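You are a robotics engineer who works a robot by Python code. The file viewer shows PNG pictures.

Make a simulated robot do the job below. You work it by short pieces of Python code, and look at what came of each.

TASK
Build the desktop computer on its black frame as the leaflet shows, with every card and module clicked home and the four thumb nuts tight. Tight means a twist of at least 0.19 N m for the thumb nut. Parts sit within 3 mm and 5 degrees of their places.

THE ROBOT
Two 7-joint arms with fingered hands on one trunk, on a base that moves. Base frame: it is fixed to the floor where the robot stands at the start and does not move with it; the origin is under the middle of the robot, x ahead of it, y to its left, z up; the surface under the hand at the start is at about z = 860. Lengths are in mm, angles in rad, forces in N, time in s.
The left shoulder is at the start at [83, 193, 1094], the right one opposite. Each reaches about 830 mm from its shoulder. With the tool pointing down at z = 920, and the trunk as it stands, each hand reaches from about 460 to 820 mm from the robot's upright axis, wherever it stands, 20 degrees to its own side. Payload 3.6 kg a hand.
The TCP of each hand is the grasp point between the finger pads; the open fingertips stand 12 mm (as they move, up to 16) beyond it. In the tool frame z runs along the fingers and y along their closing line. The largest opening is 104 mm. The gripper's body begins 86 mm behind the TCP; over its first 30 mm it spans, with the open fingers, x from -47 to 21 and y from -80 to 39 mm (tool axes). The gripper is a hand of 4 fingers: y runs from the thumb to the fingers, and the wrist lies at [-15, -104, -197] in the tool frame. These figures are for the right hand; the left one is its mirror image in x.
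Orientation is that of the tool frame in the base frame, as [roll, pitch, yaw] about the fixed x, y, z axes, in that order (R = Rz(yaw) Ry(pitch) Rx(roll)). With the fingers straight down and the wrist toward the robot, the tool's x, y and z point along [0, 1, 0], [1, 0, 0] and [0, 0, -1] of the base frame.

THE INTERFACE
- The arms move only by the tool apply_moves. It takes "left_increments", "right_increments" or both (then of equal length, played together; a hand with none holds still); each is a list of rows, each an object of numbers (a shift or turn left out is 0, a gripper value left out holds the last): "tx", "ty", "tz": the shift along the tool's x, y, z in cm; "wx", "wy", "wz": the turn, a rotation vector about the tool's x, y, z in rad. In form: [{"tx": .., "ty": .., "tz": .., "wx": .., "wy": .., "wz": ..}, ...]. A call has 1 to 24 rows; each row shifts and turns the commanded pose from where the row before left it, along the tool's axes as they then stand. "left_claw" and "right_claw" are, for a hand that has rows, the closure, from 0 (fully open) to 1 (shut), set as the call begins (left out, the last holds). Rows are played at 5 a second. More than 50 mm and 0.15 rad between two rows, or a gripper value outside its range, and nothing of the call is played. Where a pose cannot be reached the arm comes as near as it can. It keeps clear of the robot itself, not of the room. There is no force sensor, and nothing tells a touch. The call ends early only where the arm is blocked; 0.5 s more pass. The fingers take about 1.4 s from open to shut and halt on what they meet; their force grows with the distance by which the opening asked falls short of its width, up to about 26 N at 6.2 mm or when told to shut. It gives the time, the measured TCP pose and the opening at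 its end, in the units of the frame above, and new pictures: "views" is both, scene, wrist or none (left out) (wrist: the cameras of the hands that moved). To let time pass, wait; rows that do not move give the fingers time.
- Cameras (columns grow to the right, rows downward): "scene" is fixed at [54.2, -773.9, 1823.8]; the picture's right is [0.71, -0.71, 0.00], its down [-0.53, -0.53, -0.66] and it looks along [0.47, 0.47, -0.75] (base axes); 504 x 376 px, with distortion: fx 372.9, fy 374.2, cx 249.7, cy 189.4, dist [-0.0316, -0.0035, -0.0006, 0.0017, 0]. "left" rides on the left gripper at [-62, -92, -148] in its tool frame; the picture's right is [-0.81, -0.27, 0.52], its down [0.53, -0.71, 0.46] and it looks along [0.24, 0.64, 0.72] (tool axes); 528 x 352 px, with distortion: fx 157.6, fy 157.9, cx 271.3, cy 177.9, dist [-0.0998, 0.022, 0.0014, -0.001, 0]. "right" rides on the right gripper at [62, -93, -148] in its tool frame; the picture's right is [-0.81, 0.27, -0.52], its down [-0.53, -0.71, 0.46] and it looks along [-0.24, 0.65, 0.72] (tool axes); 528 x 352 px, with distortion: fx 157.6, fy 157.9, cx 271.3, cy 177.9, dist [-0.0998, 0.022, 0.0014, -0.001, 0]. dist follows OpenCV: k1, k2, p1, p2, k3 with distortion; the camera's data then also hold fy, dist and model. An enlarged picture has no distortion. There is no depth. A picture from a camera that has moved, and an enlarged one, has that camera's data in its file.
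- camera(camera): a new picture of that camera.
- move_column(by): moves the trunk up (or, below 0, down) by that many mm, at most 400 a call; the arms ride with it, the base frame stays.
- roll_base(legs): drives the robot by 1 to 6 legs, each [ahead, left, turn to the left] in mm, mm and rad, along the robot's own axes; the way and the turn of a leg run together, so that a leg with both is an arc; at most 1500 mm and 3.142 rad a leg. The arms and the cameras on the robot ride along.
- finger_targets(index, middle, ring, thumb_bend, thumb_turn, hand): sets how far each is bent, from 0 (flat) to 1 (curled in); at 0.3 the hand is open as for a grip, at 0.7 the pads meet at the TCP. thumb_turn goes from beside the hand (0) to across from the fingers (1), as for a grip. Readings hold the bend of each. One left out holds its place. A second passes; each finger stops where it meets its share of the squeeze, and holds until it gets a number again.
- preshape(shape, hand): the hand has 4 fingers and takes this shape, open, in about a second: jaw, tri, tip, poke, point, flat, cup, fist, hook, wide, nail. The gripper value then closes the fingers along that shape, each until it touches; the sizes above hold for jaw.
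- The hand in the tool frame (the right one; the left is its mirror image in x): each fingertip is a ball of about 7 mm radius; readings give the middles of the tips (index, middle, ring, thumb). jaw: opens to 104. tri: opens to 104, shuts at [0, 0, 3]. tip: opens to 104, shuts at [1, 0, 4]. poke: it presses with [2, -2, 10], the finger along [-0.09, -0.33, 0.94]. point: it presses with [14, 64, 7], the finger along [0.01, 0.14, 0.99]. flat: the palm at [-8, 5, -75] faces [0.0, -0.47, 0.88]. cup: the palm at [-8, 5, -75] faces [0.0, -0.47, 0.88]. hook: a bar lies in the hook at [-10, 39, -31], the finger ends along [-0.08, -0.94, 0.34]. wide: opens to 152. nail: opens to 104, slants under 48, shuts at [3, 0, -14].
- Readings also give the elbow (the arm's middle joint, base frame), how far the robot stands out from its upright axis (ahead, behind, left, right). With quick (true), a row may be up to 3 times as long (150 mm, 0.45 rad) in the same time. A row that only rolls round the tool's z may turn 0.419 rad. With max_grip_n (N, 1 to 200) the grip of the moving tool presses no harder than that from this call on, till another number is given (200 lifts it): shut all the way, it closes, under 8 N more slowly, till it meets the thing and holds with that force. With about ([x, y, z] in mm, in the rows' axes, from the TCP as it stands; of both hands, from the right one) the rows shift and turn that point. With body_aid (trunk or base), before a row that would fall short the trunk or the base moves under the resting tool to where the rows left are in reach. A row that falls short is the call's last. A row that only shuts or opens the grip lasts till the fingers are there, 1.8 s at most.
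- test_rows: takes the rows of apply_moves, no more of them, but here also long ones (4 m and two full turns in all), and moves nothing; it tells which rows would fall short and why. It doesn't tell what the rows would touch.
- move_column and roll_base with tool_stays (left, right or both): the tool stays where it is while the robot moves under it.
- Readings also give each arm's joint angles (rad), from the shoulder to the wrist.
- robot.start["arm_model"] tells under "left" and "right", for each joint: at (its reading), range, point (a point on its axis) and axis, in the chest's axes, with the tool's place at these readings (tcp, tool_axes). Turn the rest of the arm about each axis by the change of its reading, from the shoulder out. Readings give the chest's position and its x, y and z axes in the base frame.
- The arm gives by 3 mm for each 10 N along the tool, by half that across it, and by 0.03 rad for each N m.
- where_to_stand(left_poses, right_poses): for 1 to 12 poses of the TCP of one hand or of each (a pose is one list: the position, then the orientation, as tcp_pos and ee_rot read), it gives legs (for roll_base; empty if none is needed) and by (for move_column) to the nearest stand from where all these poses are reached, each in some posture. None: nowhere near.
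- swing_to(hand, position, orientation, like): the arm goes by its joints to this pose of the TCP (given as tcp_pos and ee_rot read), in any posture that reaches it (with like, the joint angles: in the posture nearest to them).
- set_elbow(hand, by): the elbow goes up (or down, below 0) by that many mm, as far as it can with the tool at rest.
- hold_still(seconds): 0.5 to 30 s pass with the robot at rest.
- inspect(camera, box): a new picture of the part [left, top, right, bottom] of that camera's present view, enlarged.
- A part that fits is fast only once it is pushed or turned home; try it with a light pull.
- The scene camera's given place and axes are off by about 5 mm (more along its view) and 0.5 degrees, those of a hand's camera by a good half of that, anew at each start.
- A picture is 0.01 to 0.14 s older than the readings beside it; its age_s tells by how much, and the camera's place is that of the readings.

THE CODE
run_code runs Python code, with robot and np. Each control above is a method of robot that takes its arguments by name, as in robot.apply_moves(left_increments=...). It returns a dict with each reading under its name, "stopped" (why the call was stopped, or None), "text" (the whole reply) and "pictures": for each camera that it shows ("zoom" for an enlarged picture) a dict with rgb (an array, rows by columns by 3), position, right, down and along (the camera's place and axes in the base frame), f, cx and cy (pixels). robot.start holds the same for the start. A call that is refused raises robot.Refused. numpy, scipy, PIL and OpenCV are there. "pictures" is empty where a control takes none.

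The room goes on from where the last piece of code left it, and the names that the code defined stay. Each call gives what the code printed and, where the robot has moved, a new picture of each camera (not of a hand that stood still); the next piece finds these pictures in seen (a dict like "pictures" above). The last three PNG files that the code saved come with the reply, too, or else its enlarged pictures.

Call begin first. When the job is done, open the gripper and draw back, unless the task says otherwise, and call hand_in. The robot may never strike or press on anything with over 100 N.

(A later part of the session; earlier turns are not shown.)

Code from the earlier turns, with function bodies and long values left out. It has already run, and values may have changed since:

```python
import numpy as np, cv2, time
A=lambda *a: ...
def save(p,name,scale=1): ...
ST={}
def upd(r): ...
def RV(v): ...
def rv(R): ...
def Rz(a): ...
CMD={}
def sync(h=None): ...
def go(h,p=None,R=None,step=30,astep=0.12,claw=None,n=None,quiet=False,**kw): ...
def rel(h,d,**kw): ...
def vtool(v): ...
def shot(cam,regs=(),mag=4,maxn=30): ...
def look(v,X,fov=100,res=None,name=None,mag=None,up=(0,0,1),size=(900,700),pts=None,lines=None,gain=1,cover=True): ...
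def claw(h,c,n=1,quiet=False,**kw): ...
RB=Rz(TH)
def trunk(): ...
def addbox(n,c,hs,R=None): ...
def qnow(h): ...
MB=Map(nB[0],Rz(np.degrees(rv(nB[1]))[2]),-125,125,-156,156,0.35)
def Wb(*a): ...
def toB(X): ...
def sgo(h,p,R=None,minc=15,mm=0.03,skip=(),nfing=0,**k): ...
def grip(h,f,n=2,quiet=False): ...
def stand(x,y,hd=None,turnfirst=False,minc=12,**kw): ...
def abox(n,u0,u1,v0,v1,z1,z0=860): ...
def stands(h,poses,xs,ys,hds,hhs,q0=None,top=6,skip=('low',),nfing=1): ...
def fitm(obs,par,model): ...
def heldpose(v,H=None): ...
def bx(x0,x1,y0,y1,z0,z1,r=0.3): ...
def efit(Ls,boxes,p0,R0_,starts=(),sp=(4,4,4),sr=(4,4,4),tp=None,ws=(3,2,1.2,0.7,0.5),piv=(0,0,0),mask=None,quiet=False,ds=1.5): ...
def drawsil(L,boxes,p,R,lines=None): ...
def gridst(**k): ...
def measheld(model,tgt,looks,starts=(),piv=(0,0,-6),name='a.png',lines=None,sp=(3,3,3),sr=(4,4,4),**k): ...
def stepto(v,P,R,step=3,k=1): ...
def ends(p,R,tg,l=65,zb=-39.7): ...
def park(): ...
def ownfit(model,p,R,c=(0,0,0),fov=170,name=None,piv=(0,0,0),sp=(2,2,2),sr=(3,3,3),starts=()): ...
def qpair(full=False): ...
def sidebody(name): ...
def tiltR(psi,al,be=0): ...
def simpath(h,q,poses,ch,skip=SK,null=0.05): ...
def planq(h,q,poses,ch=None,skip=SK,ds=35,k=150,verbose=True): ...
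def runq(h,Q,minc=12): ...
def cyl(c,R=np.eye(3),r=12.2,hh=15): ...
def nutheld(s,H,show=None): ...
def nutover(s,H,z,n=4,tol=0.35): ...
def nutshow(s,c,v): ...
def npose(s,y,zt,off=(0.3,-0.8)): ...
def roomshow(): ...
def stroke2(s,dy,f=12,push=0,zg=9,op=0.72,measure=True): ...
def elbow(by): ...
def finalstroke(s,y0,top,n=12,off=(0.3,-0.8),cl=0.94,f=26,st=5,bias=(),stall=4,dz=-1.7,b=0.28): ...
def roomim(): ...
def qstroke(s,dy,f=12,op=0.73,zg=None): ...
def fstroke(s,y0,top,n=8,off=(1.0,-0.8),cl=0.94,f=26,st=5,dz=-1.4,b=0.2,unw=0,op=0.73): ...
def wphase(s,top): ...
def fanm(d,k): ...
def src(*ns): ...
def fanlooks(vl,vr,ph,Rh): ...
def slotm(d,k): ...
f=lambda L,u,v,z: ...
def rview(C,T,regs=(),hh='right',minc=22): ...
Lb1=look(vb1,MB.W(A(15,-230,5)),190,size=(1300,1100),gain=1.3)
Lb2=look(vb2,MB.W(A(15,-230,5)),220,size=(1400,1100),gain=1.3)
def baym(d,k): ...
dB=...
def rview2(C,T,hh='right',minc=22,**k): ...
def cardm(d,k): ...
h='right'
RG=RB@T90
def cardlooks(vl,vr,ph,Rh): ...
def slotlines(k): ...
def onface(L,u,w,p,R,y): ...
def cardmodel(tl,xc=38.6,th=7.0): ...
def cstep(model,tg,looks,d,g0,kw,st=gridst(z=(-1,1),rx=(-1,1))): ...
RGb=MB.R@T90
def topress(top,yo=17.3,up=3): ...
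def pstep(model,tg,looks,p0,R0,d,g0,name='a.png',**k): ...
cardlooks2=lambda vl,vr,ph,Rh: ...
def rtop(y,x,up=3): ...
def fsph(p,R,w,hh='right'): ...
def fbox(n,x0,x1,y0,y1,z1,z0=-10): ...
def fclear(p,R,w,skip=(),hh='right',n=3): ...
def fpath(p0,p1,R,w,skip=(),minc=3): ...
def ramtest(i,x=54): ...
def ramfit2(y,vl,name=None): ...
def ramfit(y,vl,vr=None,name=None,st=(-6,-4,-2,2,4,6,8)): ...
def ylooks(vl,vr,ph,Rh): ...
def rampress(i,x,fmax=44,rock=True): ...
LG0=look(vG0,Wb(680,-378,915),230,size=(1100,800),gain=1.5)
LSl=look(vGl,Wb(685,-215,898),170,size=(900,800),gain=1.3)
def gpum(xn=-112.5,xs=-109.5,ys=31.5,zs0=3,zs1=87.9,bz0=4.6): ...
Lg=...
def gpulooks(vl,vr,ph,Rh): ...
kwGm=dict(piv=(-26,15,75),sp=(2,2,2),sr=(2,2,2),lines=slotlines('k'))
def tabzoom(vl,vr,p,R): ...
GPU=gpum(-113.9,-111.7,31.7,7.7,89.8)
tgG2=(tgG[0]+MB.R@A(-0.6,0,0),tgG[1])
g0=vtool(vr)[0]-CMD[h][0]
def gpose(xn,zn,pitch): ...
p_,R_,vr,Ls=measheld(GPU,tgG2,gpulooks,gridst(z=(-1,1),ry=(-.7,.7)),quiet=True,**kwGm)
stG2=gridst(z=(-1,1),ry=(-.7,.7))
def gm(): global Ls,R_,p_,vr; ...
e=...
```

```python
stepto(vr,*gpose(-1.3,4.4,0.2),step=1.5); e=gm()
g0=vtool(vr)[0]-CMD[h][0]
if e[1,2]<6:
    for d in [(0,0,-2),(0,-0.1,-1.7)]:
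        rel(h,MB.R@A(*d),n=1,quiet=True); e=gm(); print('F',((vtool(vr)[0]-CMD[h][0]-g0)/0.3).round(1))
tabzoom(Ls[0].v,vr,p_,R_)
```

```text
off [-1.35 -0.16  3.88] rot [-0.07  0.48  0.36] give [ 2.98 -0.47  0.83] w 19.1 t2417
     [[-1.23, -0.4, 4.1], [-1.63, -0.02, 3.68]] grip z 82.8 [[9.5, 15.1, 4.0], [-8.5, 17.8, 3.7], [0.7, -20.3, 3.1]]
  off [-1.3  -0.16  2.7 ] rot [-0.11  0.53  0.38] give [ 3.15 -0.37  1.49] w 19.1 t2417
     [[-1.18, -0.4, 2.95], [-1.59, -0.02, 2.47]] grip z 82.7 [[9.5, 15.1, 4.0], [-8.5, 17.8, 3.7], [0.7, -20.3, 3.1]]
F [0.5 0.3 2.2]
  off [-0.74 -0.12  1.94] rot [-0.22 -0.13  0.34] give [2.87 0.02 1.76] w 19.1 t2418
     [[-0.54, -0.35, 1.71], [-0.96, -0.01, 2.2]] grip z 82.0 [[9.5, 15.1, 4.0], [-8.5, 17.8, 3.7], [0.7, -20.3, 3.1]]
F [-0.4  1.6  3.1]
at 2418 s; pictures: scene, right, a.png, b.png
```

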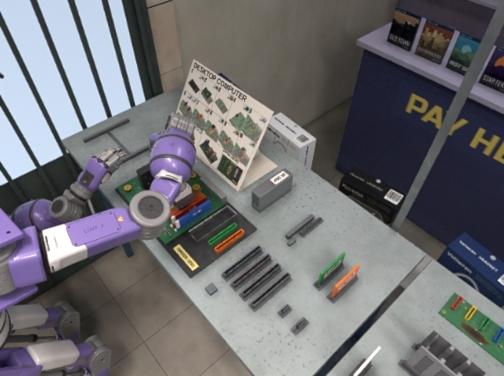

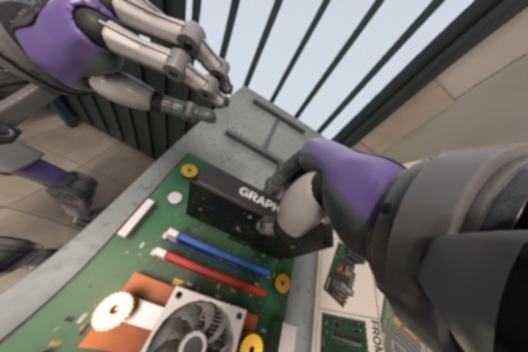

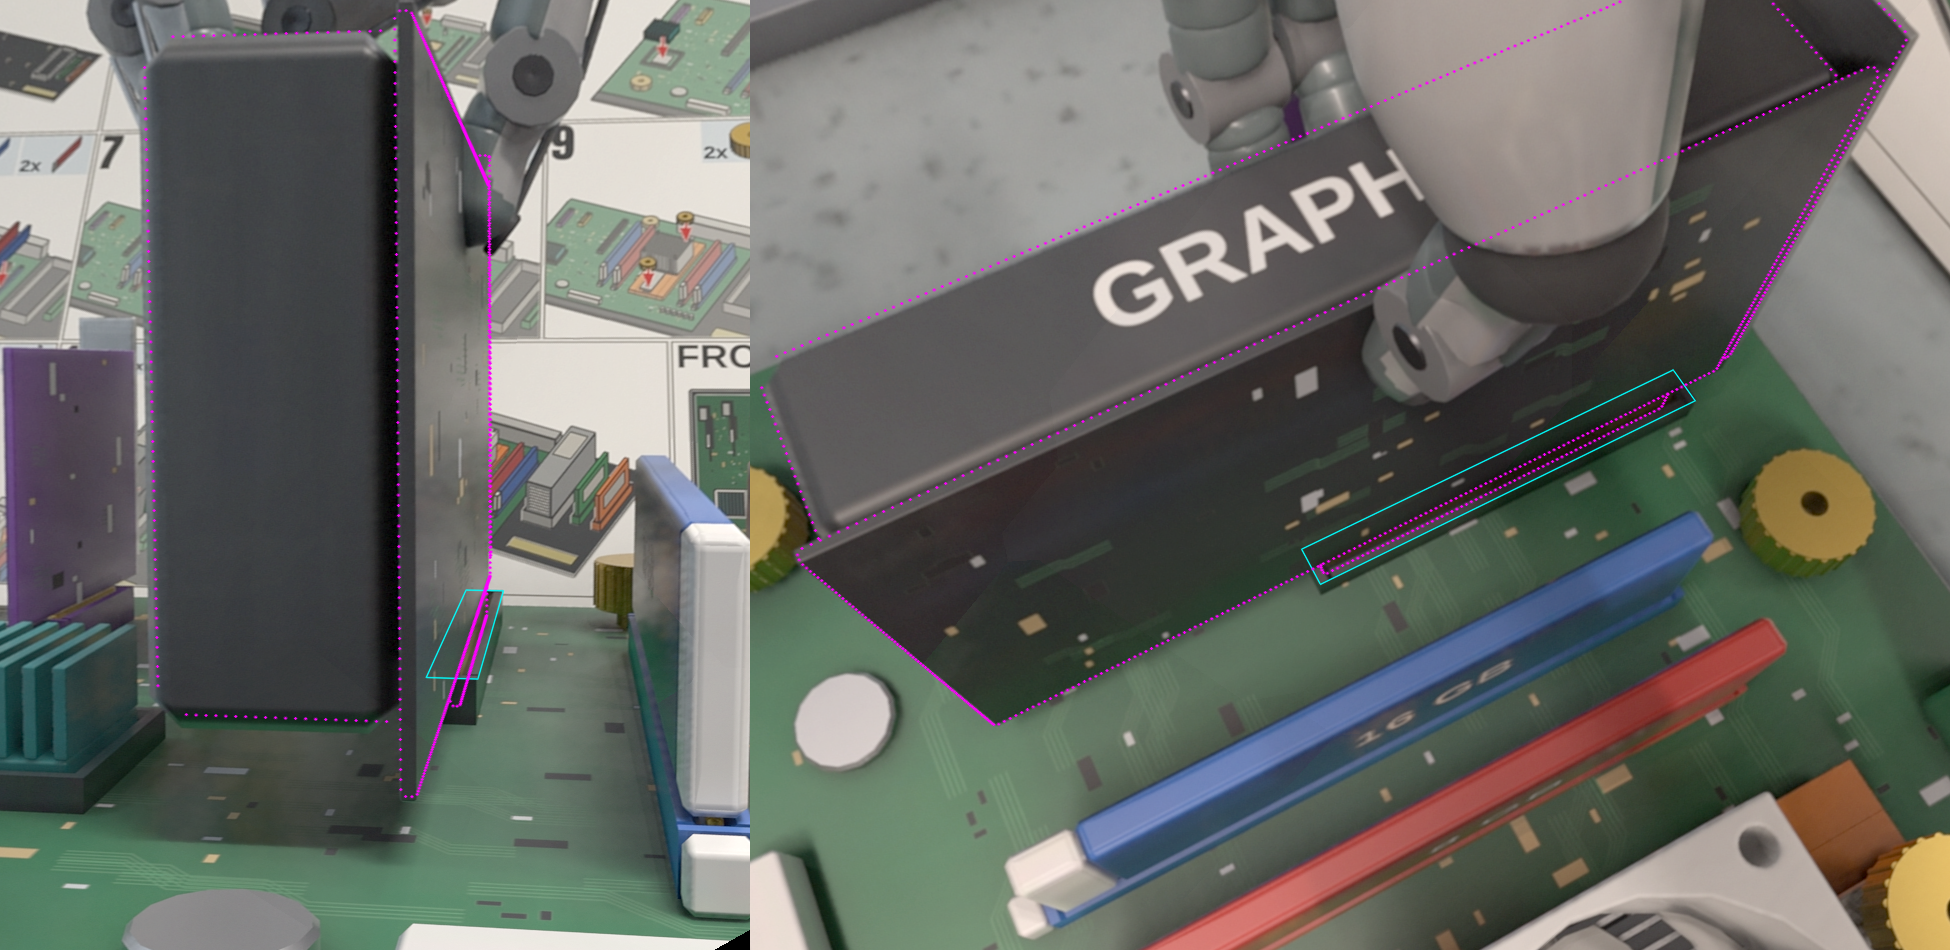

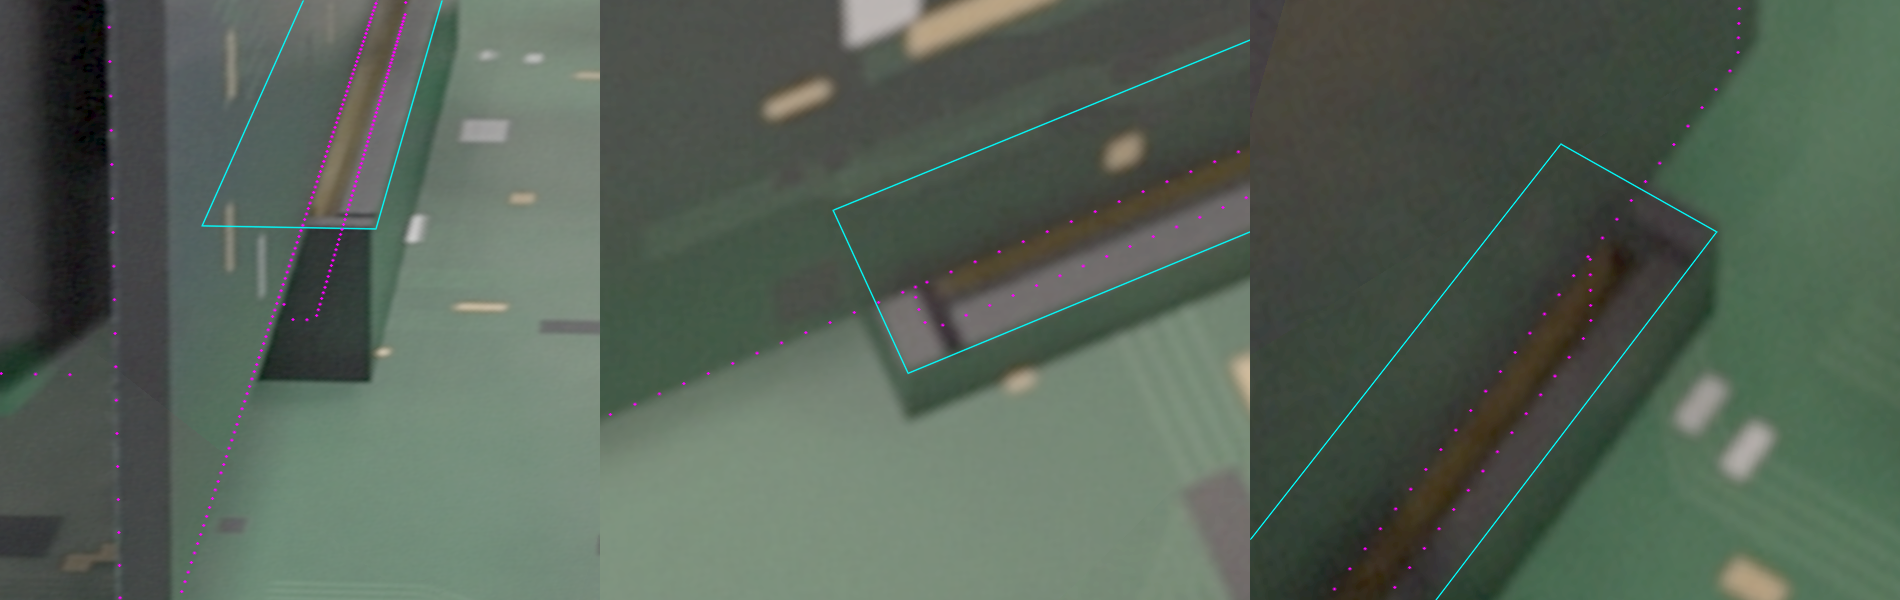

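```python
for i in range(6):
    rel(h,MB.R@A(0,-0.25,-1.5),n=1,quiet=True); e=gm(); F=(vtool(vr)[0]-CMD[h][0]-g0)/0.3; print('F',F.round(1))
    if F[2]>19 or abs(np.degrees(rv(tgG2[1].T@R_))[0])>2.5: break
tabzoom(Ls[0].v,vr,p_,R_)
```

```text
off [-0.82 -0.15  2.  ] rot [-0.18 -0.15  0.37] give [2.8  0.19 3.3 ] w 19.1 t2418
     [[-0.61, -0.4, 1.74], [-1.04, -0.02, 2.28]] grip z 82.0 [[9.5, 15.1, 4.0], [-8.5, 17.8, 3.7], [0.7, -20.3, 3.1]]
F [-0.6  2.2  8.2]
  off [-1.09 -0.16  1.87] rot [ 0.03 -0.06  0.36] give [2.8  0.06 4.75] w 19.0 t2419
     [[-0.89, -0.37, 1.68], [-1.34, -0.02, 2.08]] grip z 82.1 [[9.5, 15.1, 4.0], [-8.5, 17.8, 3.7], [0.7, -20.3, 3.1]]
F [-0.6  1.7 13.1]
  off [-0.71 -0.04  1.94] rot [ 0.09 -0.45  0.19] give [2.82 0.47 6.11] w 19.2 t2419
     [[-0.45, -0.12, 1.46], [-0.91, -0.03, 2.46]] grip z 81.9 [[9.5, 15.1, 4.0], [-8.5, 17.8, 3.7], [0.7, -20.3, 3.1]]
F [-0.5  3.1 17.6]
  off [-0.94 -0.09  2.24] rot [ 0.19 -0.2   0.18] give [2.82 0.69 7.62] w 19.2 t2420
     [[-0.7, -0.15, 1.94], [-1.19, -0.08, 2.57]] grip z 81.6 [[9.5, 15.1, 4.0], [-8.5, 17.8, 3.7], [0.7, -20.3, 3.1]]
F [-0.5  3.8 22.6]
at 2420 s; pictures: scene, a.png, b.png
```

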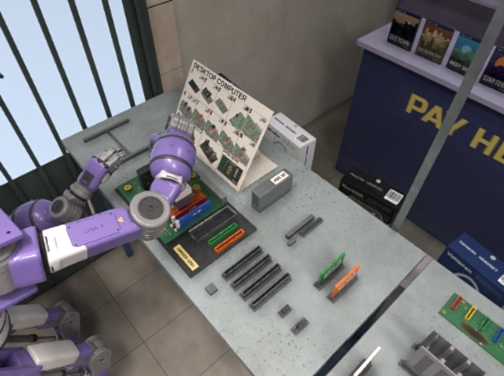

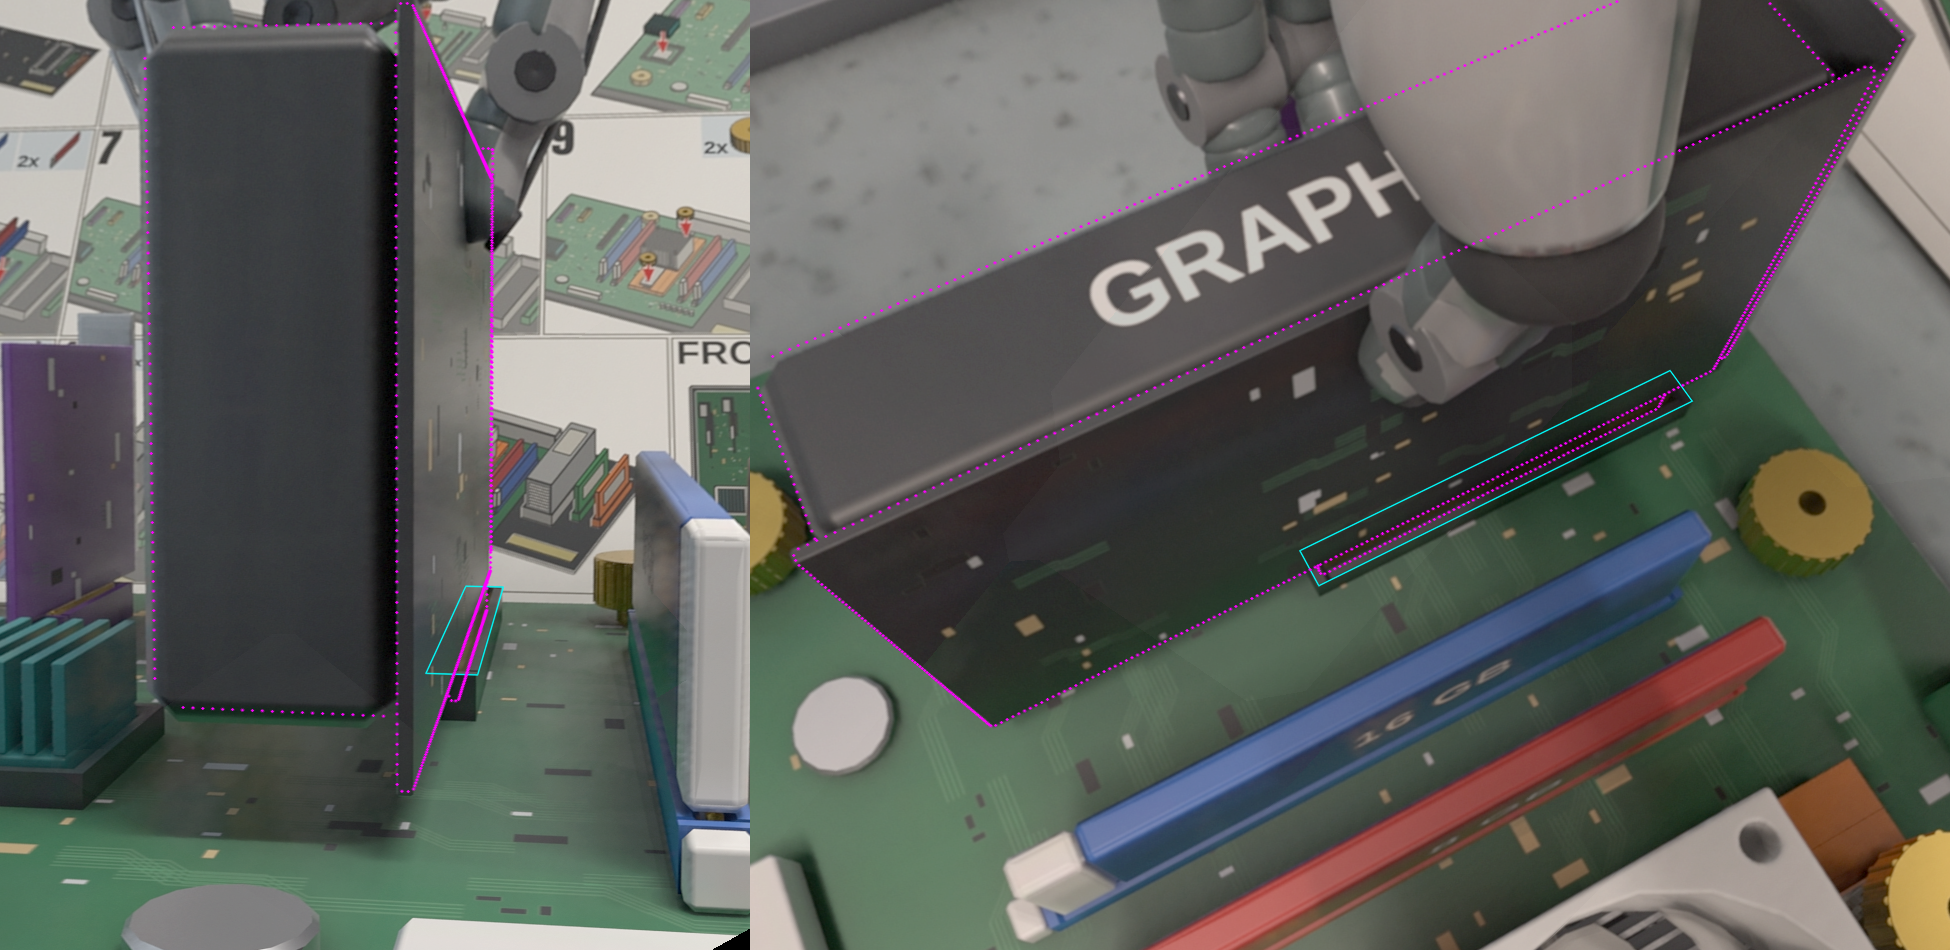

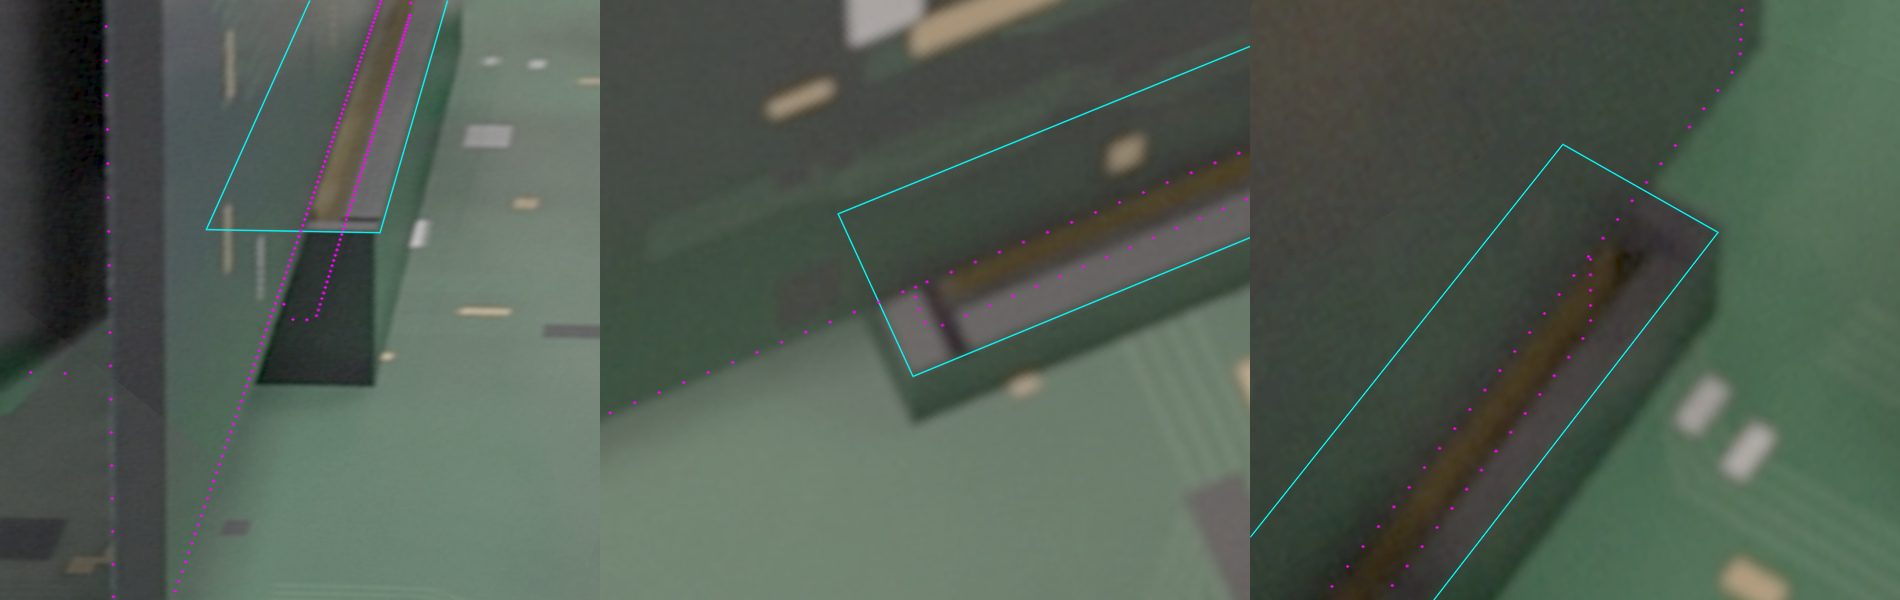

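```python
pGs,RGs=p_,R_
def gtest(d):
    rel(h,MB.R@A(*d),n=2 if np.abs(d).max()>3 else 1,quiet=True); vl,vr=qpair(); Ls=gpulooks(vl,vr,pGs,RGs)
    p,R=efit(Ls,GPU,pGs,RGs,gridst(z=(-1,1),rx=(-1,1)),tp=vtool(vr),piv=(0,0,0),sp=(1,1,2),sr=(2,2,2),ws=(1.5,1,0.7,0.5),quiet=True)
    F=(vtool(vr)[0]-CMD[h][0]-g0)/0.3; print('off',(tgG2[1].T@(p-tgG2[0])).round(2),'rot',np.degrees(rv(tgG2[1].T@R)).round(2),'F',F.round(1),'tcp',(MB.R.T@(vtool(vr)[0]-MB.p)).round(1),ST[h+'_width'])
    save(np.hstack([drawsil(L,GPU,p,R) for L in Ls]),'a.png'); return p,R,F
for d in [(0,1.2,6.2),(0,1.8,0),(0,-3.6,0),(0,1.8,0)]: p_,R_,F=gtest(d)
print('pull')
for i in range(4):
    p_,R_,F=gtest((0,0.2,1.2))
    if (tgG2[1].T@(p_-tgG2[0]))[2]>2.9 or F[2]<-10: break
```

```text
off [-0.97 -0.11  2.09] rot [ 0.13 -0.14  0.18] F [-0.4  0.1  2.9] tcp [22.6 68.1 91.7] 19.0
off [-0.95 -0.15  2.21] rot [ 0.11 -0.18  0.17] F [-1.3 -5.1  3. ] tcp [22.4 68.4 91.7] 18.9
off [-0.96 -0.13  2.12] rot [ 0.14 -0.14  0.17] F [-0.3  5.8  3.4] tcp [22.5 68.  91.8] 18.9
off [-0.98 -0.14  2.18] rot [ 0.14 -0.17  0.17] F [-0.8  0.2  3.4] tcp [22.4 68.2 91.8] 18.8
pull
off [-0.97 -0.11  2.2 ] rot [ 0.14 -0.15  0.19] F [-0.8 -0.2 -0.6] tcp [22.5 68.3 91.8] 18.8
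off [-1.06 -0.13  2.15] rot [ 0.15 -0.12  0.17] F [-0.8 -1.  -4.3] tcp [22.5 68.2 91.9] 18.8
off [-0.96 -0.09  2.24] rot [ 0.15 -0.2   0.2 ] F [-0.9 -1.6 -7.5] tcp [22.5 68.2 92.2] 18.8
off [-1.04 -0.13  2.18] rot [ 0.16 -0.16  0.17] F [ -1.1  -2.  -10.7] tcp [22.4 68.3 92.4] 18.7
at 2423 s; pictures: scene, a.png
```

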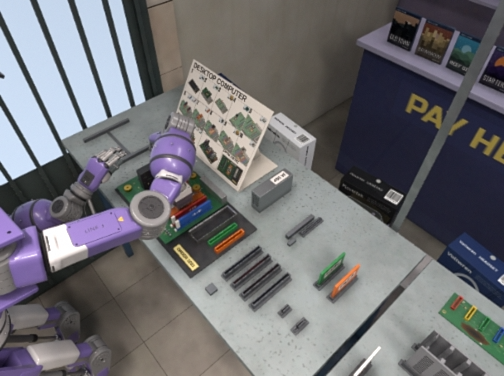

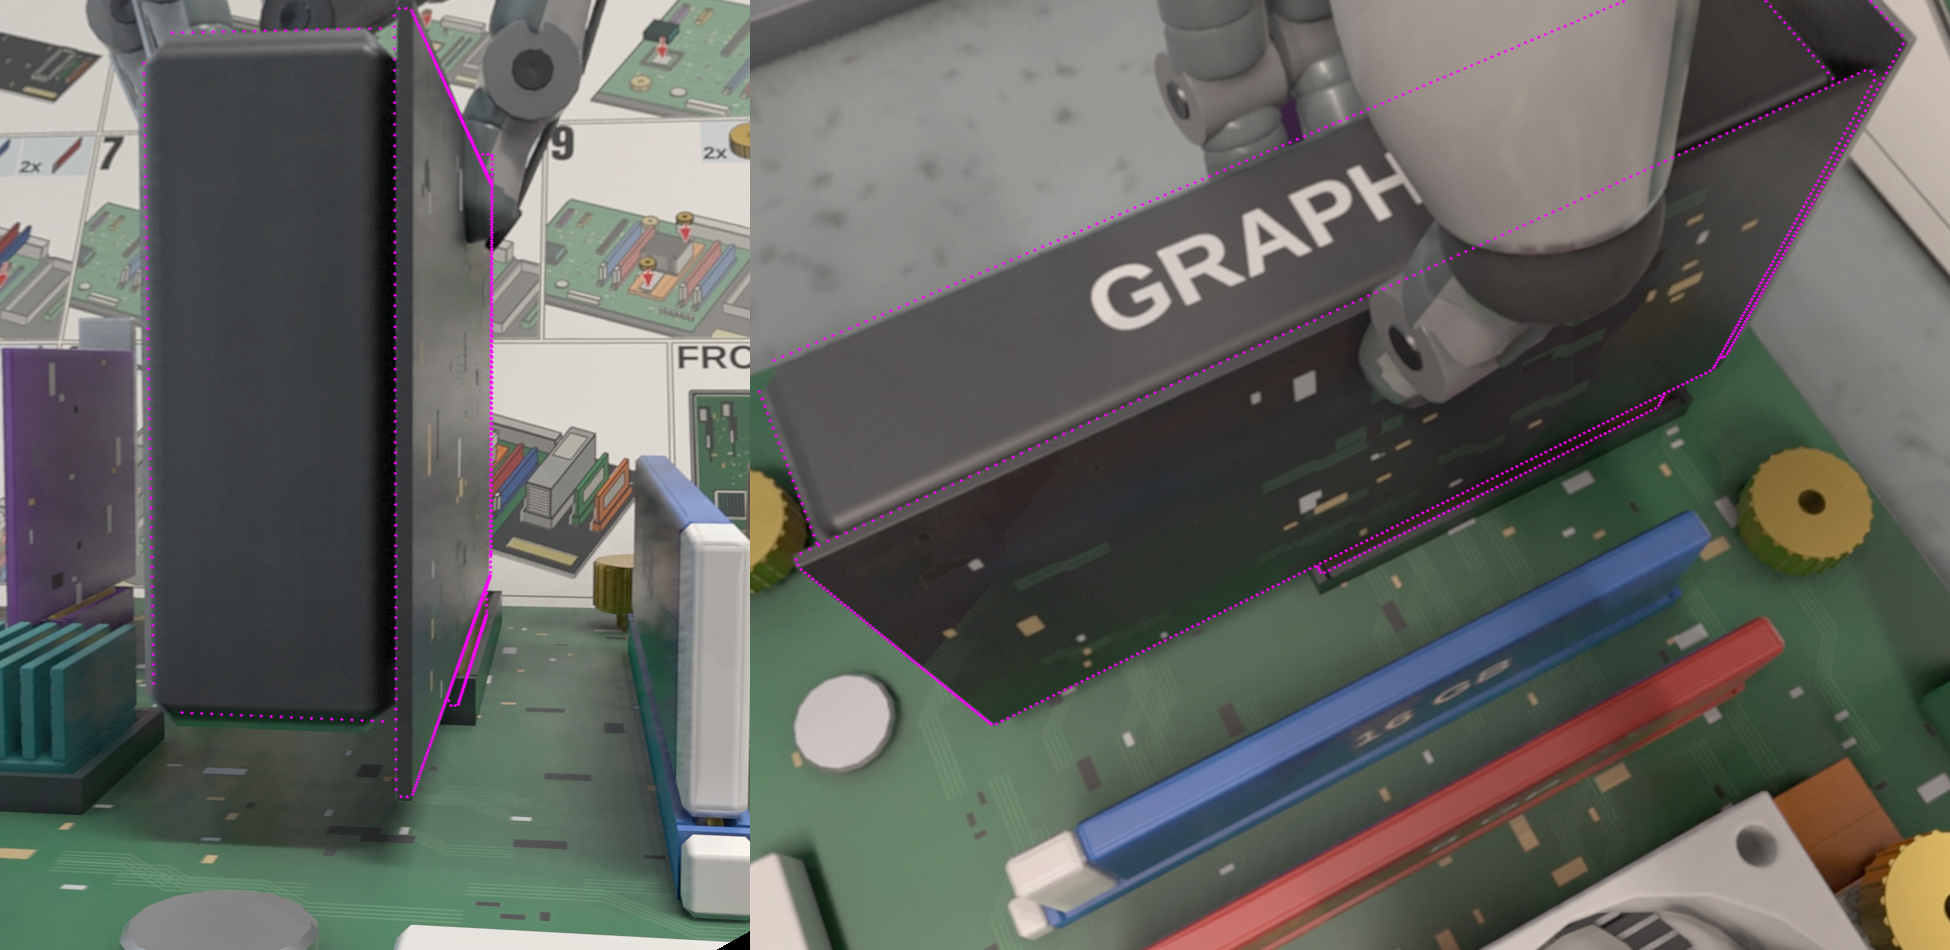

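```python
rel(h,MB.R@A(0,-0.4,-3.6),n=2,quiet=True)
claw(h,0.52,n=3,max_grip_n=200,quiet=True); print(ST['right_width'])
rel(h,(0,0,30),step=6,quiet=True)
pGs,RGs=p_,R_
addbox('gpu',MB.W(A(20,66,52)),(87,18,55),MB.R); fbox('gpu',-65,104,49,83,101); fbox('gbr',102,107,49,84,108)
claw(h,0.8,n=2,quiet=True)
top=pGs+RGs@A(0,9,89.6); print(fclear(top+MB.R@A(0,-17.3,11.8),RGb,21,n=4))
g0=topress(top,up=4)
for d in [(0,0,-4),(0,-0.8,-3.5),(0,-0.8,-3.5),(0,-0.8,-3.5)]:
    p_,R_,F=gtest(d)
    if F[2]>33: break
```

```text
49.6
[(-1.8, 'gpu'), (37.2, 'gbr'), (51.8, 'fan'), (56.5, 'ycard')]
fix right [ 0.7  -0.11 -0.47]  q [ 1.8   0.39 -1.16  1.05  1.71 -1.31 -0.85]
off [-0.88  0.09  1.39] rot [ 0.3  -0.2   0.21] F [ 0.6 -0.1  2.9] tcp [ 49.   42.  111.4] 20.4
locate: few matches 4
off [-0.88 -0.04  1.42] rot [ 1.07 -0.17  0.13] F [-0.3  4.1 13.3] tcp [ 48.6  42.5 111. ] 20.4
off [-0.87  0.08  1.32] rot [ 1.08 -0.35  0.01] F [-1.6  8.6 24.8] tcp [ 48.1  43.  111. ] 20.3
off [-0.85  0.08  1.41] rot [ 0.32 -0.26  0.2 ] F [-0.9 12.2 35.3] tcp [ 48.3  43.3 110.6] 20.9
at 2435 s; pictures: scene, right, a.png
```

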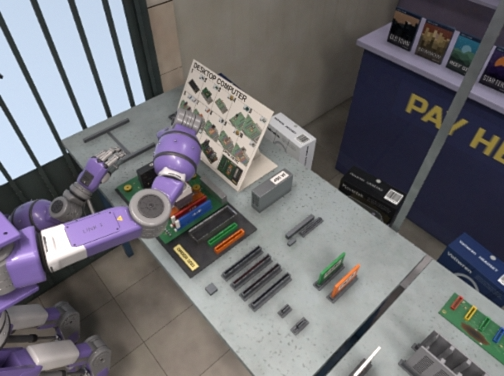

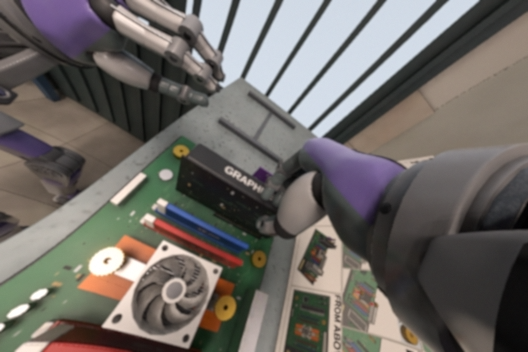

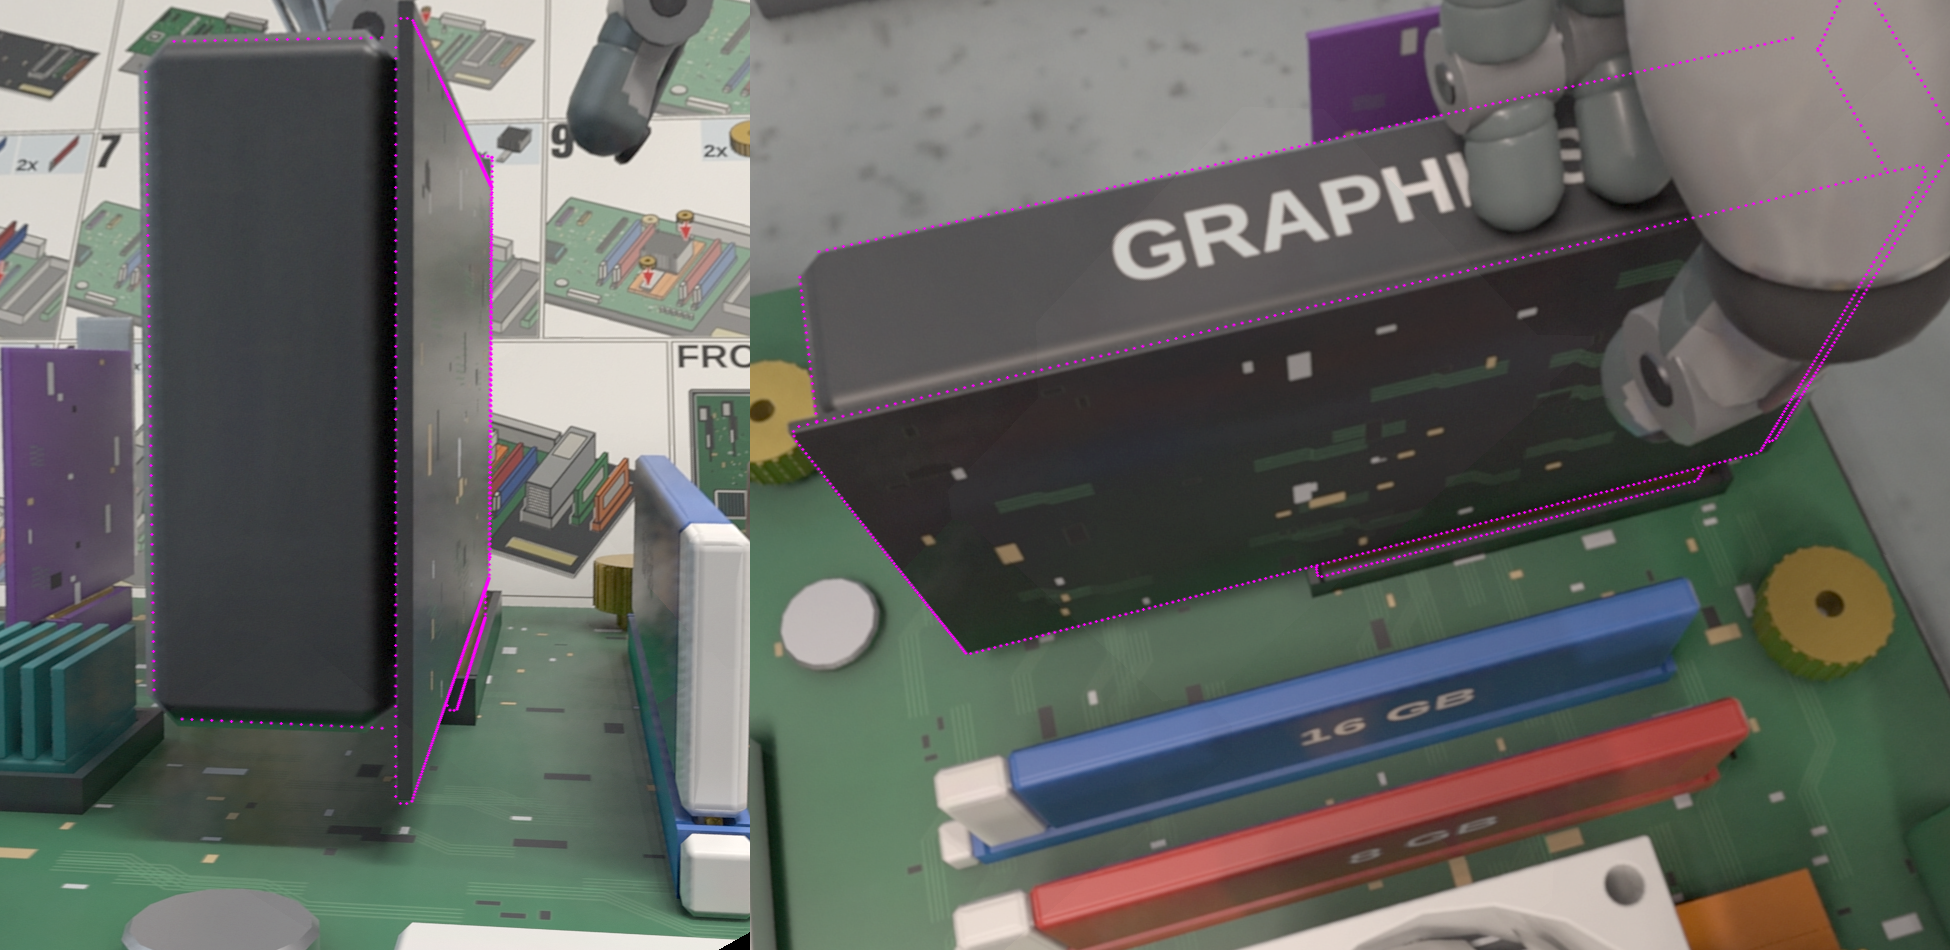

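```python
rel(h,MB.R@A(0,2.4,11),step=4,quiet=True); rel(h,(0,0,55),step=14,quiet=True)
def psum(d,k):
    return Wb(d['u'],d['v'],d['z'])+RB@Rz(d['yaw'])@A(k[0]*d['L']/2,k[1]*d['W']/2,k[2]*d['H'])
obs=[(LSl.o(116,106),(1,1,1)),(LSl.o(274,84),(1,-1,1)),(LSl.o(580,272),(-1,1,1)),(LSl.o(760,231),(-1,-1,1)),(LSl.o(133,468),(1,1,0)),(LSl.o(735,669),(-1,-1,0)),(Lb1.o(331,147),(-1,1,0)),(Lb1.o(494,122),(-1,-1,0)),(Lb2.o(1115,172),(-1,1,0)),(Lb2.o(1262,247),(-1,-1,0)),(LG0.o(151,173),(-1,-1,0)),(Lg[1].o(318,118),(-1,-1,0)),(Lg[1].o(762,123),(1,-1,0))]
dP=fitm(obs,dict(u=(696,5),v=(-216,5),z=(860,0.7),yaw=(0,2),L=(149,3),W=(40,3),H=(72,4)),psum)
sgo(h,A(480,-170,1065),RG,quiet=True)
sgo('left',CMD['left'][0]+A(-15,40,30),quiet=True)
park(); sync()
```

```text
u=699.66(0.15) v=-214.70(0.11) z=860.20(0.13) yaw=-0.01(0.08) L=149.74(0.26) W=39.12(0.20) H=80.90(0.18) | res [0.37 0.11 0.16 0.11 0.26 0.56 0.48 0.47 0.49 0.2  0.44 1.45 0.24]
park (np.float64(49.58909907479084), 'low')
l t2441 p [372.8 182.9 993.2] err [0.1 0.8 0.3] [-0.1 -0.1 -0.1] w 28.3 q [ 0.32  0.55 -0.42  2.24 -1.08 -0.43  1.13] 
l t2442 p [ 365.7  228.5 1001.4] err [ 0.7 -0.7 -0.1] [ 0.   0.3 -0.3] w 28.3 q [ 0.22  0.68 -0.11  2.21 -0.6  -0.06  1.11] 
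l t2444 p [ 342.6  274.3 1080.2] err [ 0.7 -0.8 -0.1] [-0.1 -0.1 -0.2] w 28.3 q [ 0.14  0.82  0.16  2.16 -0.06  0.27  1.03]
at 2444 s; pictures: scene, right, left
```

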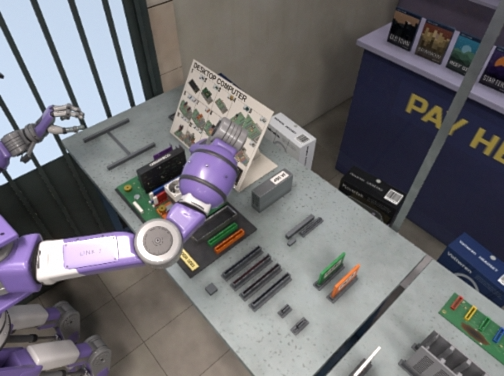

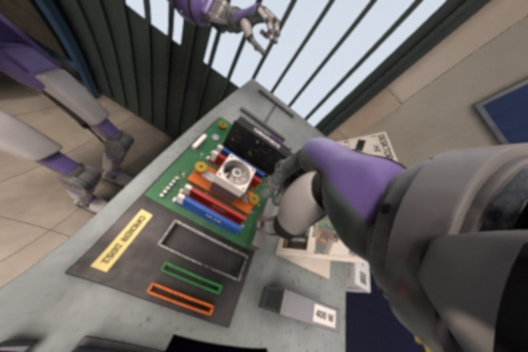

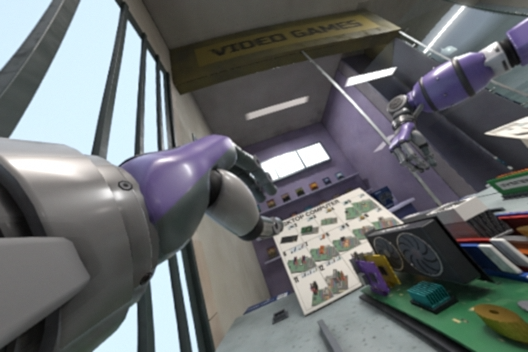

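```python
PSU=[bx(-74.9,74.9,-19.8,19.8,0,80.9,0.8)]
pS=Wb(dP['u'],dP['v'],860.2); RS=RB.copy()
abox('psu',624,776,-235,-194,941)
pgS=pS+A(0,0,80.9-14+3.5)
_=stands('right',[(pgS,RG),(pgS+A(0,0,80),RG)],(60,100,140),(-220,-150,-80),(-8,0,8),(trunk(),),q0=qnow('right'),skip=('low','psu'),top=6)
tgS=(MB.W(A((dB['bx0']+dB['bx1'])/2,dB['by'],dB['z0'])),MB.R); pb=tgS[0]+A(0,0,70.4)
print(); _=stands('right',[(pb,RG),(pb+A(0,0,70),RG)],(-160,-120,-80),(-220,-150,-80),(-8,0,8),(trunk(),),q0=qnow('right'),skip=('low',),top=8)
print(fclear(pb,RGb,33,n=4),fclear(pb,RGb,52,n=4))
```

```text
44 (60, -220, 0, 106.0) m0.35 clr 44 leaflet [ 1.75  0.28 -1.22  0.8   1.77 -1.27 -1.11]
44 (60, -150, 0, 106.0) m0.37 clr 44 leaflet [ 1.74  0.41 -1.2   0.82  1.81 -1.34 -1.21]
44 (60, -220, 8, 106.0) m0.60 clr 44 leaflet [ 1.69  0.54 -1.18  1.05  1.76 -1.24 -1.  ]
44 (100, -220, 8, 106.0) m0.72 clr 44 leaflet [ 1.64  0.66 -1.19  1.33  1.72 -1.19 -0.85]
44 (100, -80, -8, 106.0) m0.44 clr 44 leaflet [ 1.74  0.41 -1.22  0.89  1.84 -1.38 -1.27]
44 (140, -150, 0, 106.0) m0.69 clr 44 leaflet [ 1.63  0.68 -1.19  1.42  1.76 -1.23 -0.91]

73 (-160, -220, 8, 106.0) m0.59 clr 73 cool2 [ 1.72  0.46 -1.21  1.04  1.73 -1.22 -0.91]
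73 (-80, -220, 0, 106.0) m0.78 clr 73 cool2 [ 1.69  0.44 -1.27  1.39  1.65 -1.15 -0.69]
73 (-80, -150, 8, 106.0) m0.75 clr 73 cool2 [ 1.59  0.82 -1.17  1.58  1.72 -1.17 -0.75]
73 (-120, -80, -8, 106.0) m0.53 clr 73 cool2 [ 1.74  0.37 -1.24  0.98  1.82 -1.33 -1.15]
73 (-80, -150, -8, 106.0) m0.72 clr 73 cool2 [ 1.71  0.38 -1.27  1.27  1.73 -1.23 -0.88]
73 (-80, -220, 8, 106.0) m0.79 clr 73 cool2 [ 1.64  0.66 -1.22  1.54  1.64 -1.13 -0.61]
73 (-120, -150, 0, 106.0) m0.69 clr 73 cool2 [ 1.7   0.49 -1.22  1.19  1.75 -1.24 -0.93]
73 (-120, -80, 0, 106.0) m0.63 clr 73 cool2 [ 1.68  0.62 -1.19  1.18  1.81 -1.3  -1.06]
[(26.8, 'ram3'), (44.6, 'ram2'), (52.1, 'fan'), (61.9, 'io')] [(18.6, 'ram3'), (37.2, 'ram2'), (42.6, 'fan'), (60.0, 'io')]
at 2444 s; pictures: none, as the robot has not moved
```

```python
stand(115,-220,4)
claw(h,0.45,n=2,quiet=True)
sgo(h,pgS+A(0,0,100),RG,step=25,quiet=True,nfing=1); sgo(h,pgS+A(0,0,38),RG,step=15,quiet=True,nfing=1,skip=('low',))
v=shot('right'); L=look(v,pS+RB@A(-15,0,40),230,size=(1300,1000),gain=1.4)
p_,R_=efit([L],PSU,pS,RS,gridst(x=(-1.5,0,1.5),y=(-1.5,0,1.5)),tp=vtool(v),piv=(0,0,40),sp=(2,2,0.7),sr=(0.3,0.3,1)); print(toB(p_),np.degrees(rv(RB.T@R_)))
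save(drawsil(L,PSU,p_,R_),'a.png'); print(toB(vtool(v)[0]),ST['right_width'],qnow('right').round(2))
```

```text
base [ 115.4   -221.9      3.839] t 2447.0 out [632.0, 260.0, 500.0, 468.0] 
efit [np.float64(0.54)] [-0.74  0.2   0.47 -0.26  0.02 -0.01] others [np.float64(0.54), np.float64(0.54), np.float64(0.54), np.float64(0.54), np.float64(0.54), np.float64(0.54)]
[ 698.908 -214.673  860.669] [-0.257  0.021 -0.01 ]
[ 699.159 -212.791  968.561] 55.7 [ 1.7   0.57 -1.14  1.35  1.7  -1.27 -0.77]
at 2451 s; pictures: scene, right, left, a.png
```

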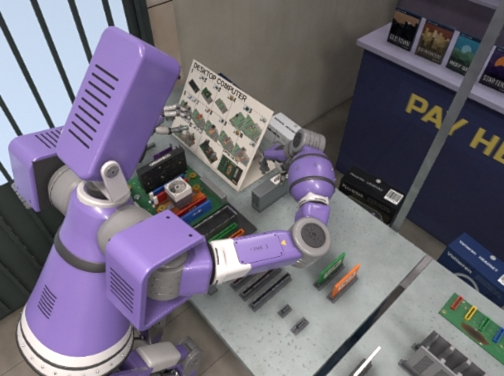

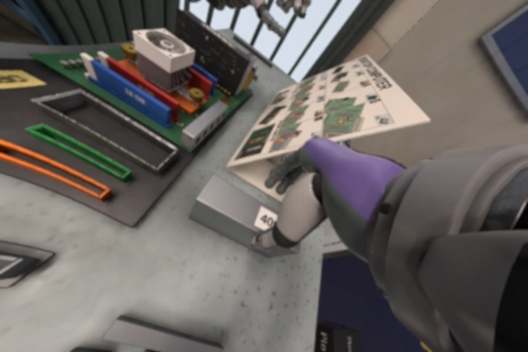

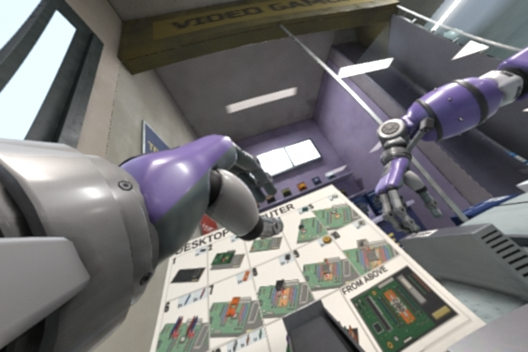

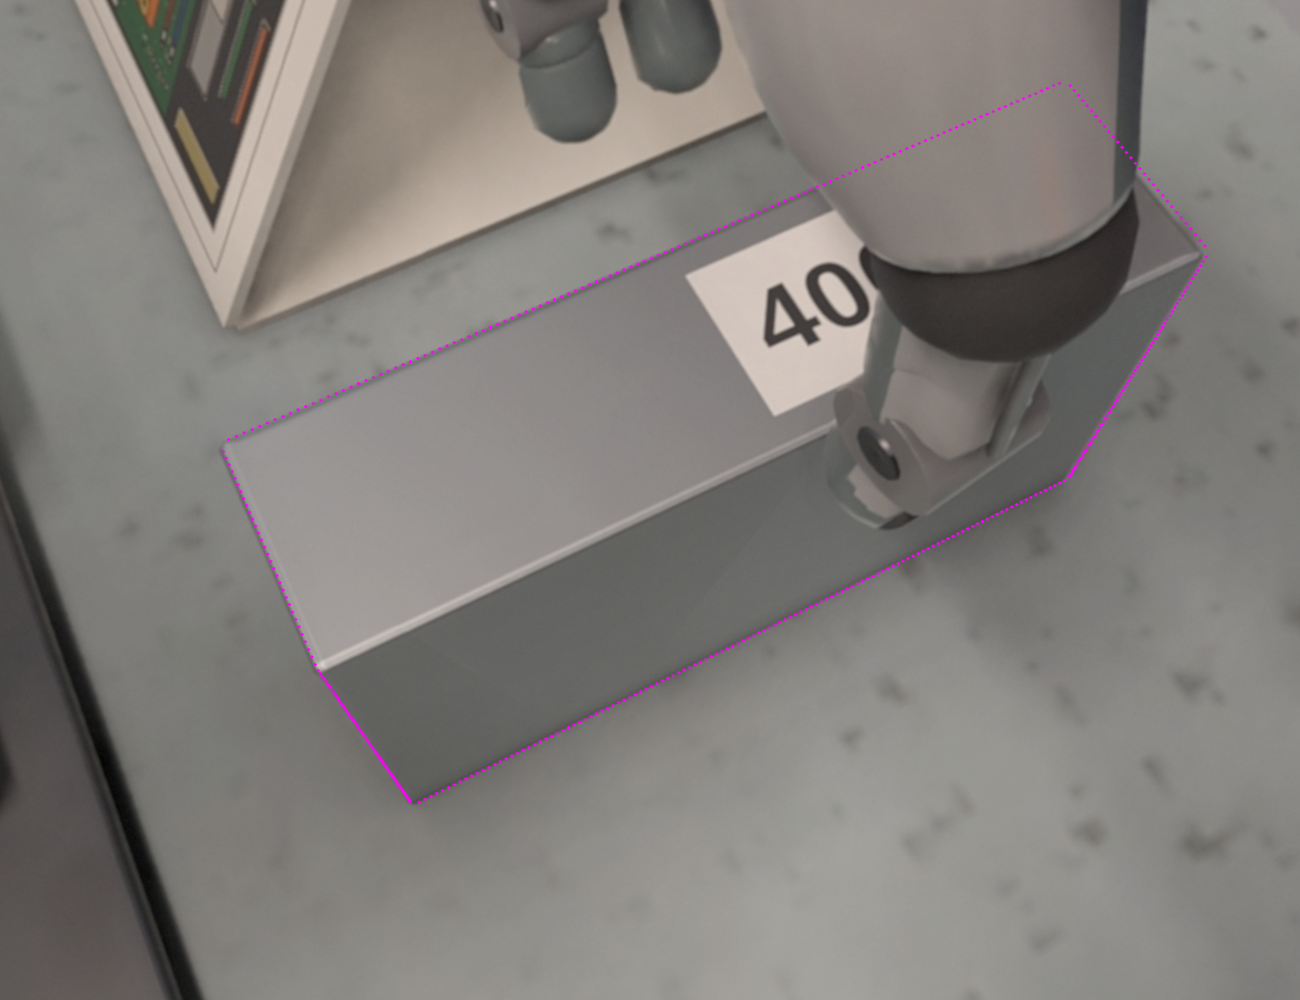

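```python
pS,RS=p_,RB.copy()
pg=Wb(699.2,-214.2,926.5)
go(h,CMD[h][0]+pg+A(0,0,10)-vtool(v)[0],step=9,quiet=True); v=shot('right'); go(h,CMD[h][0]+pg-vtool(v)[0],step=5,quiet=True)
v=shot('right'); print(toB(vtool(v)[0]),np.degrees(rv(vtool(v)[1]@RG.T)))
grip(h,22,n=3)
kwS=dict(c=(-10,0,42),fov=220,piv=(0,0,63),sp=(1,1,1),sr=(2,2,2))
p_,R_,v=ownfit(PSU,pS,RS,**kwS); z0=vtool(v)[0][2]-CMD[h][0][2]
rel(h,(0,0,10),step=2.5,quiet=True)
for i in range(2):
    p_,R_,v=ownfit(PSU,*heldpose(shot('right')),starts=gridst(z=(-2,0),ry=(-1.5,1.5)),name='a.png',**kwS); print('give',vtool(v)[0][2]-CMD[h][0][2]-z0,toB(p_))
    if i==0: upd(robot.hold_still(seconds=1.5))
```

```text
[ 698.12  -215.471  927.081] [ 0.048  0.061 -0.175]
right claw 1.0 w 32.3 [[8.9, 24.8, 4.1], [-8.8, 25.8, 4.0], [-24.2, -5.0, -65.2], [-0.3, -23.4, 3.2]] [0.56, 0.56, 1.0, 0.58, 1.0] 
t2456 in tool [-0.65  0.    3.53] rot in bench [-0.34  0.12  0.04] w 32.3 [[8.9, 24.8, 4.1], [-8.8, 25.8, 4.0], [-0.3, -23.4, 3.2]]
t2457 in tool [-0.96  0.49  2.95] rot in bench [-1.8   0.72  0.52] w 31.5 [[8.9, 24.8, 4.1], [-8.8, 25.8, 4.0], [-0.7, -25.2, 3.6]]
give 0.8251853658870232 [ 699.227 -216.809  872.13 ]
t2459 in tool [-0.96  0.46  2.98] rot in bench [-1.78  0.5   0.64] w 31.5 [[8.9, 24.8, 4.1], [-8.8, 25.8, 4.0], [-0.7, -25.2, 3.6]]
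give 0.44996760862159135 [ 699.312 -216.692  871.73 ]
at 2459 s; pictures: scene, right, a.png
```

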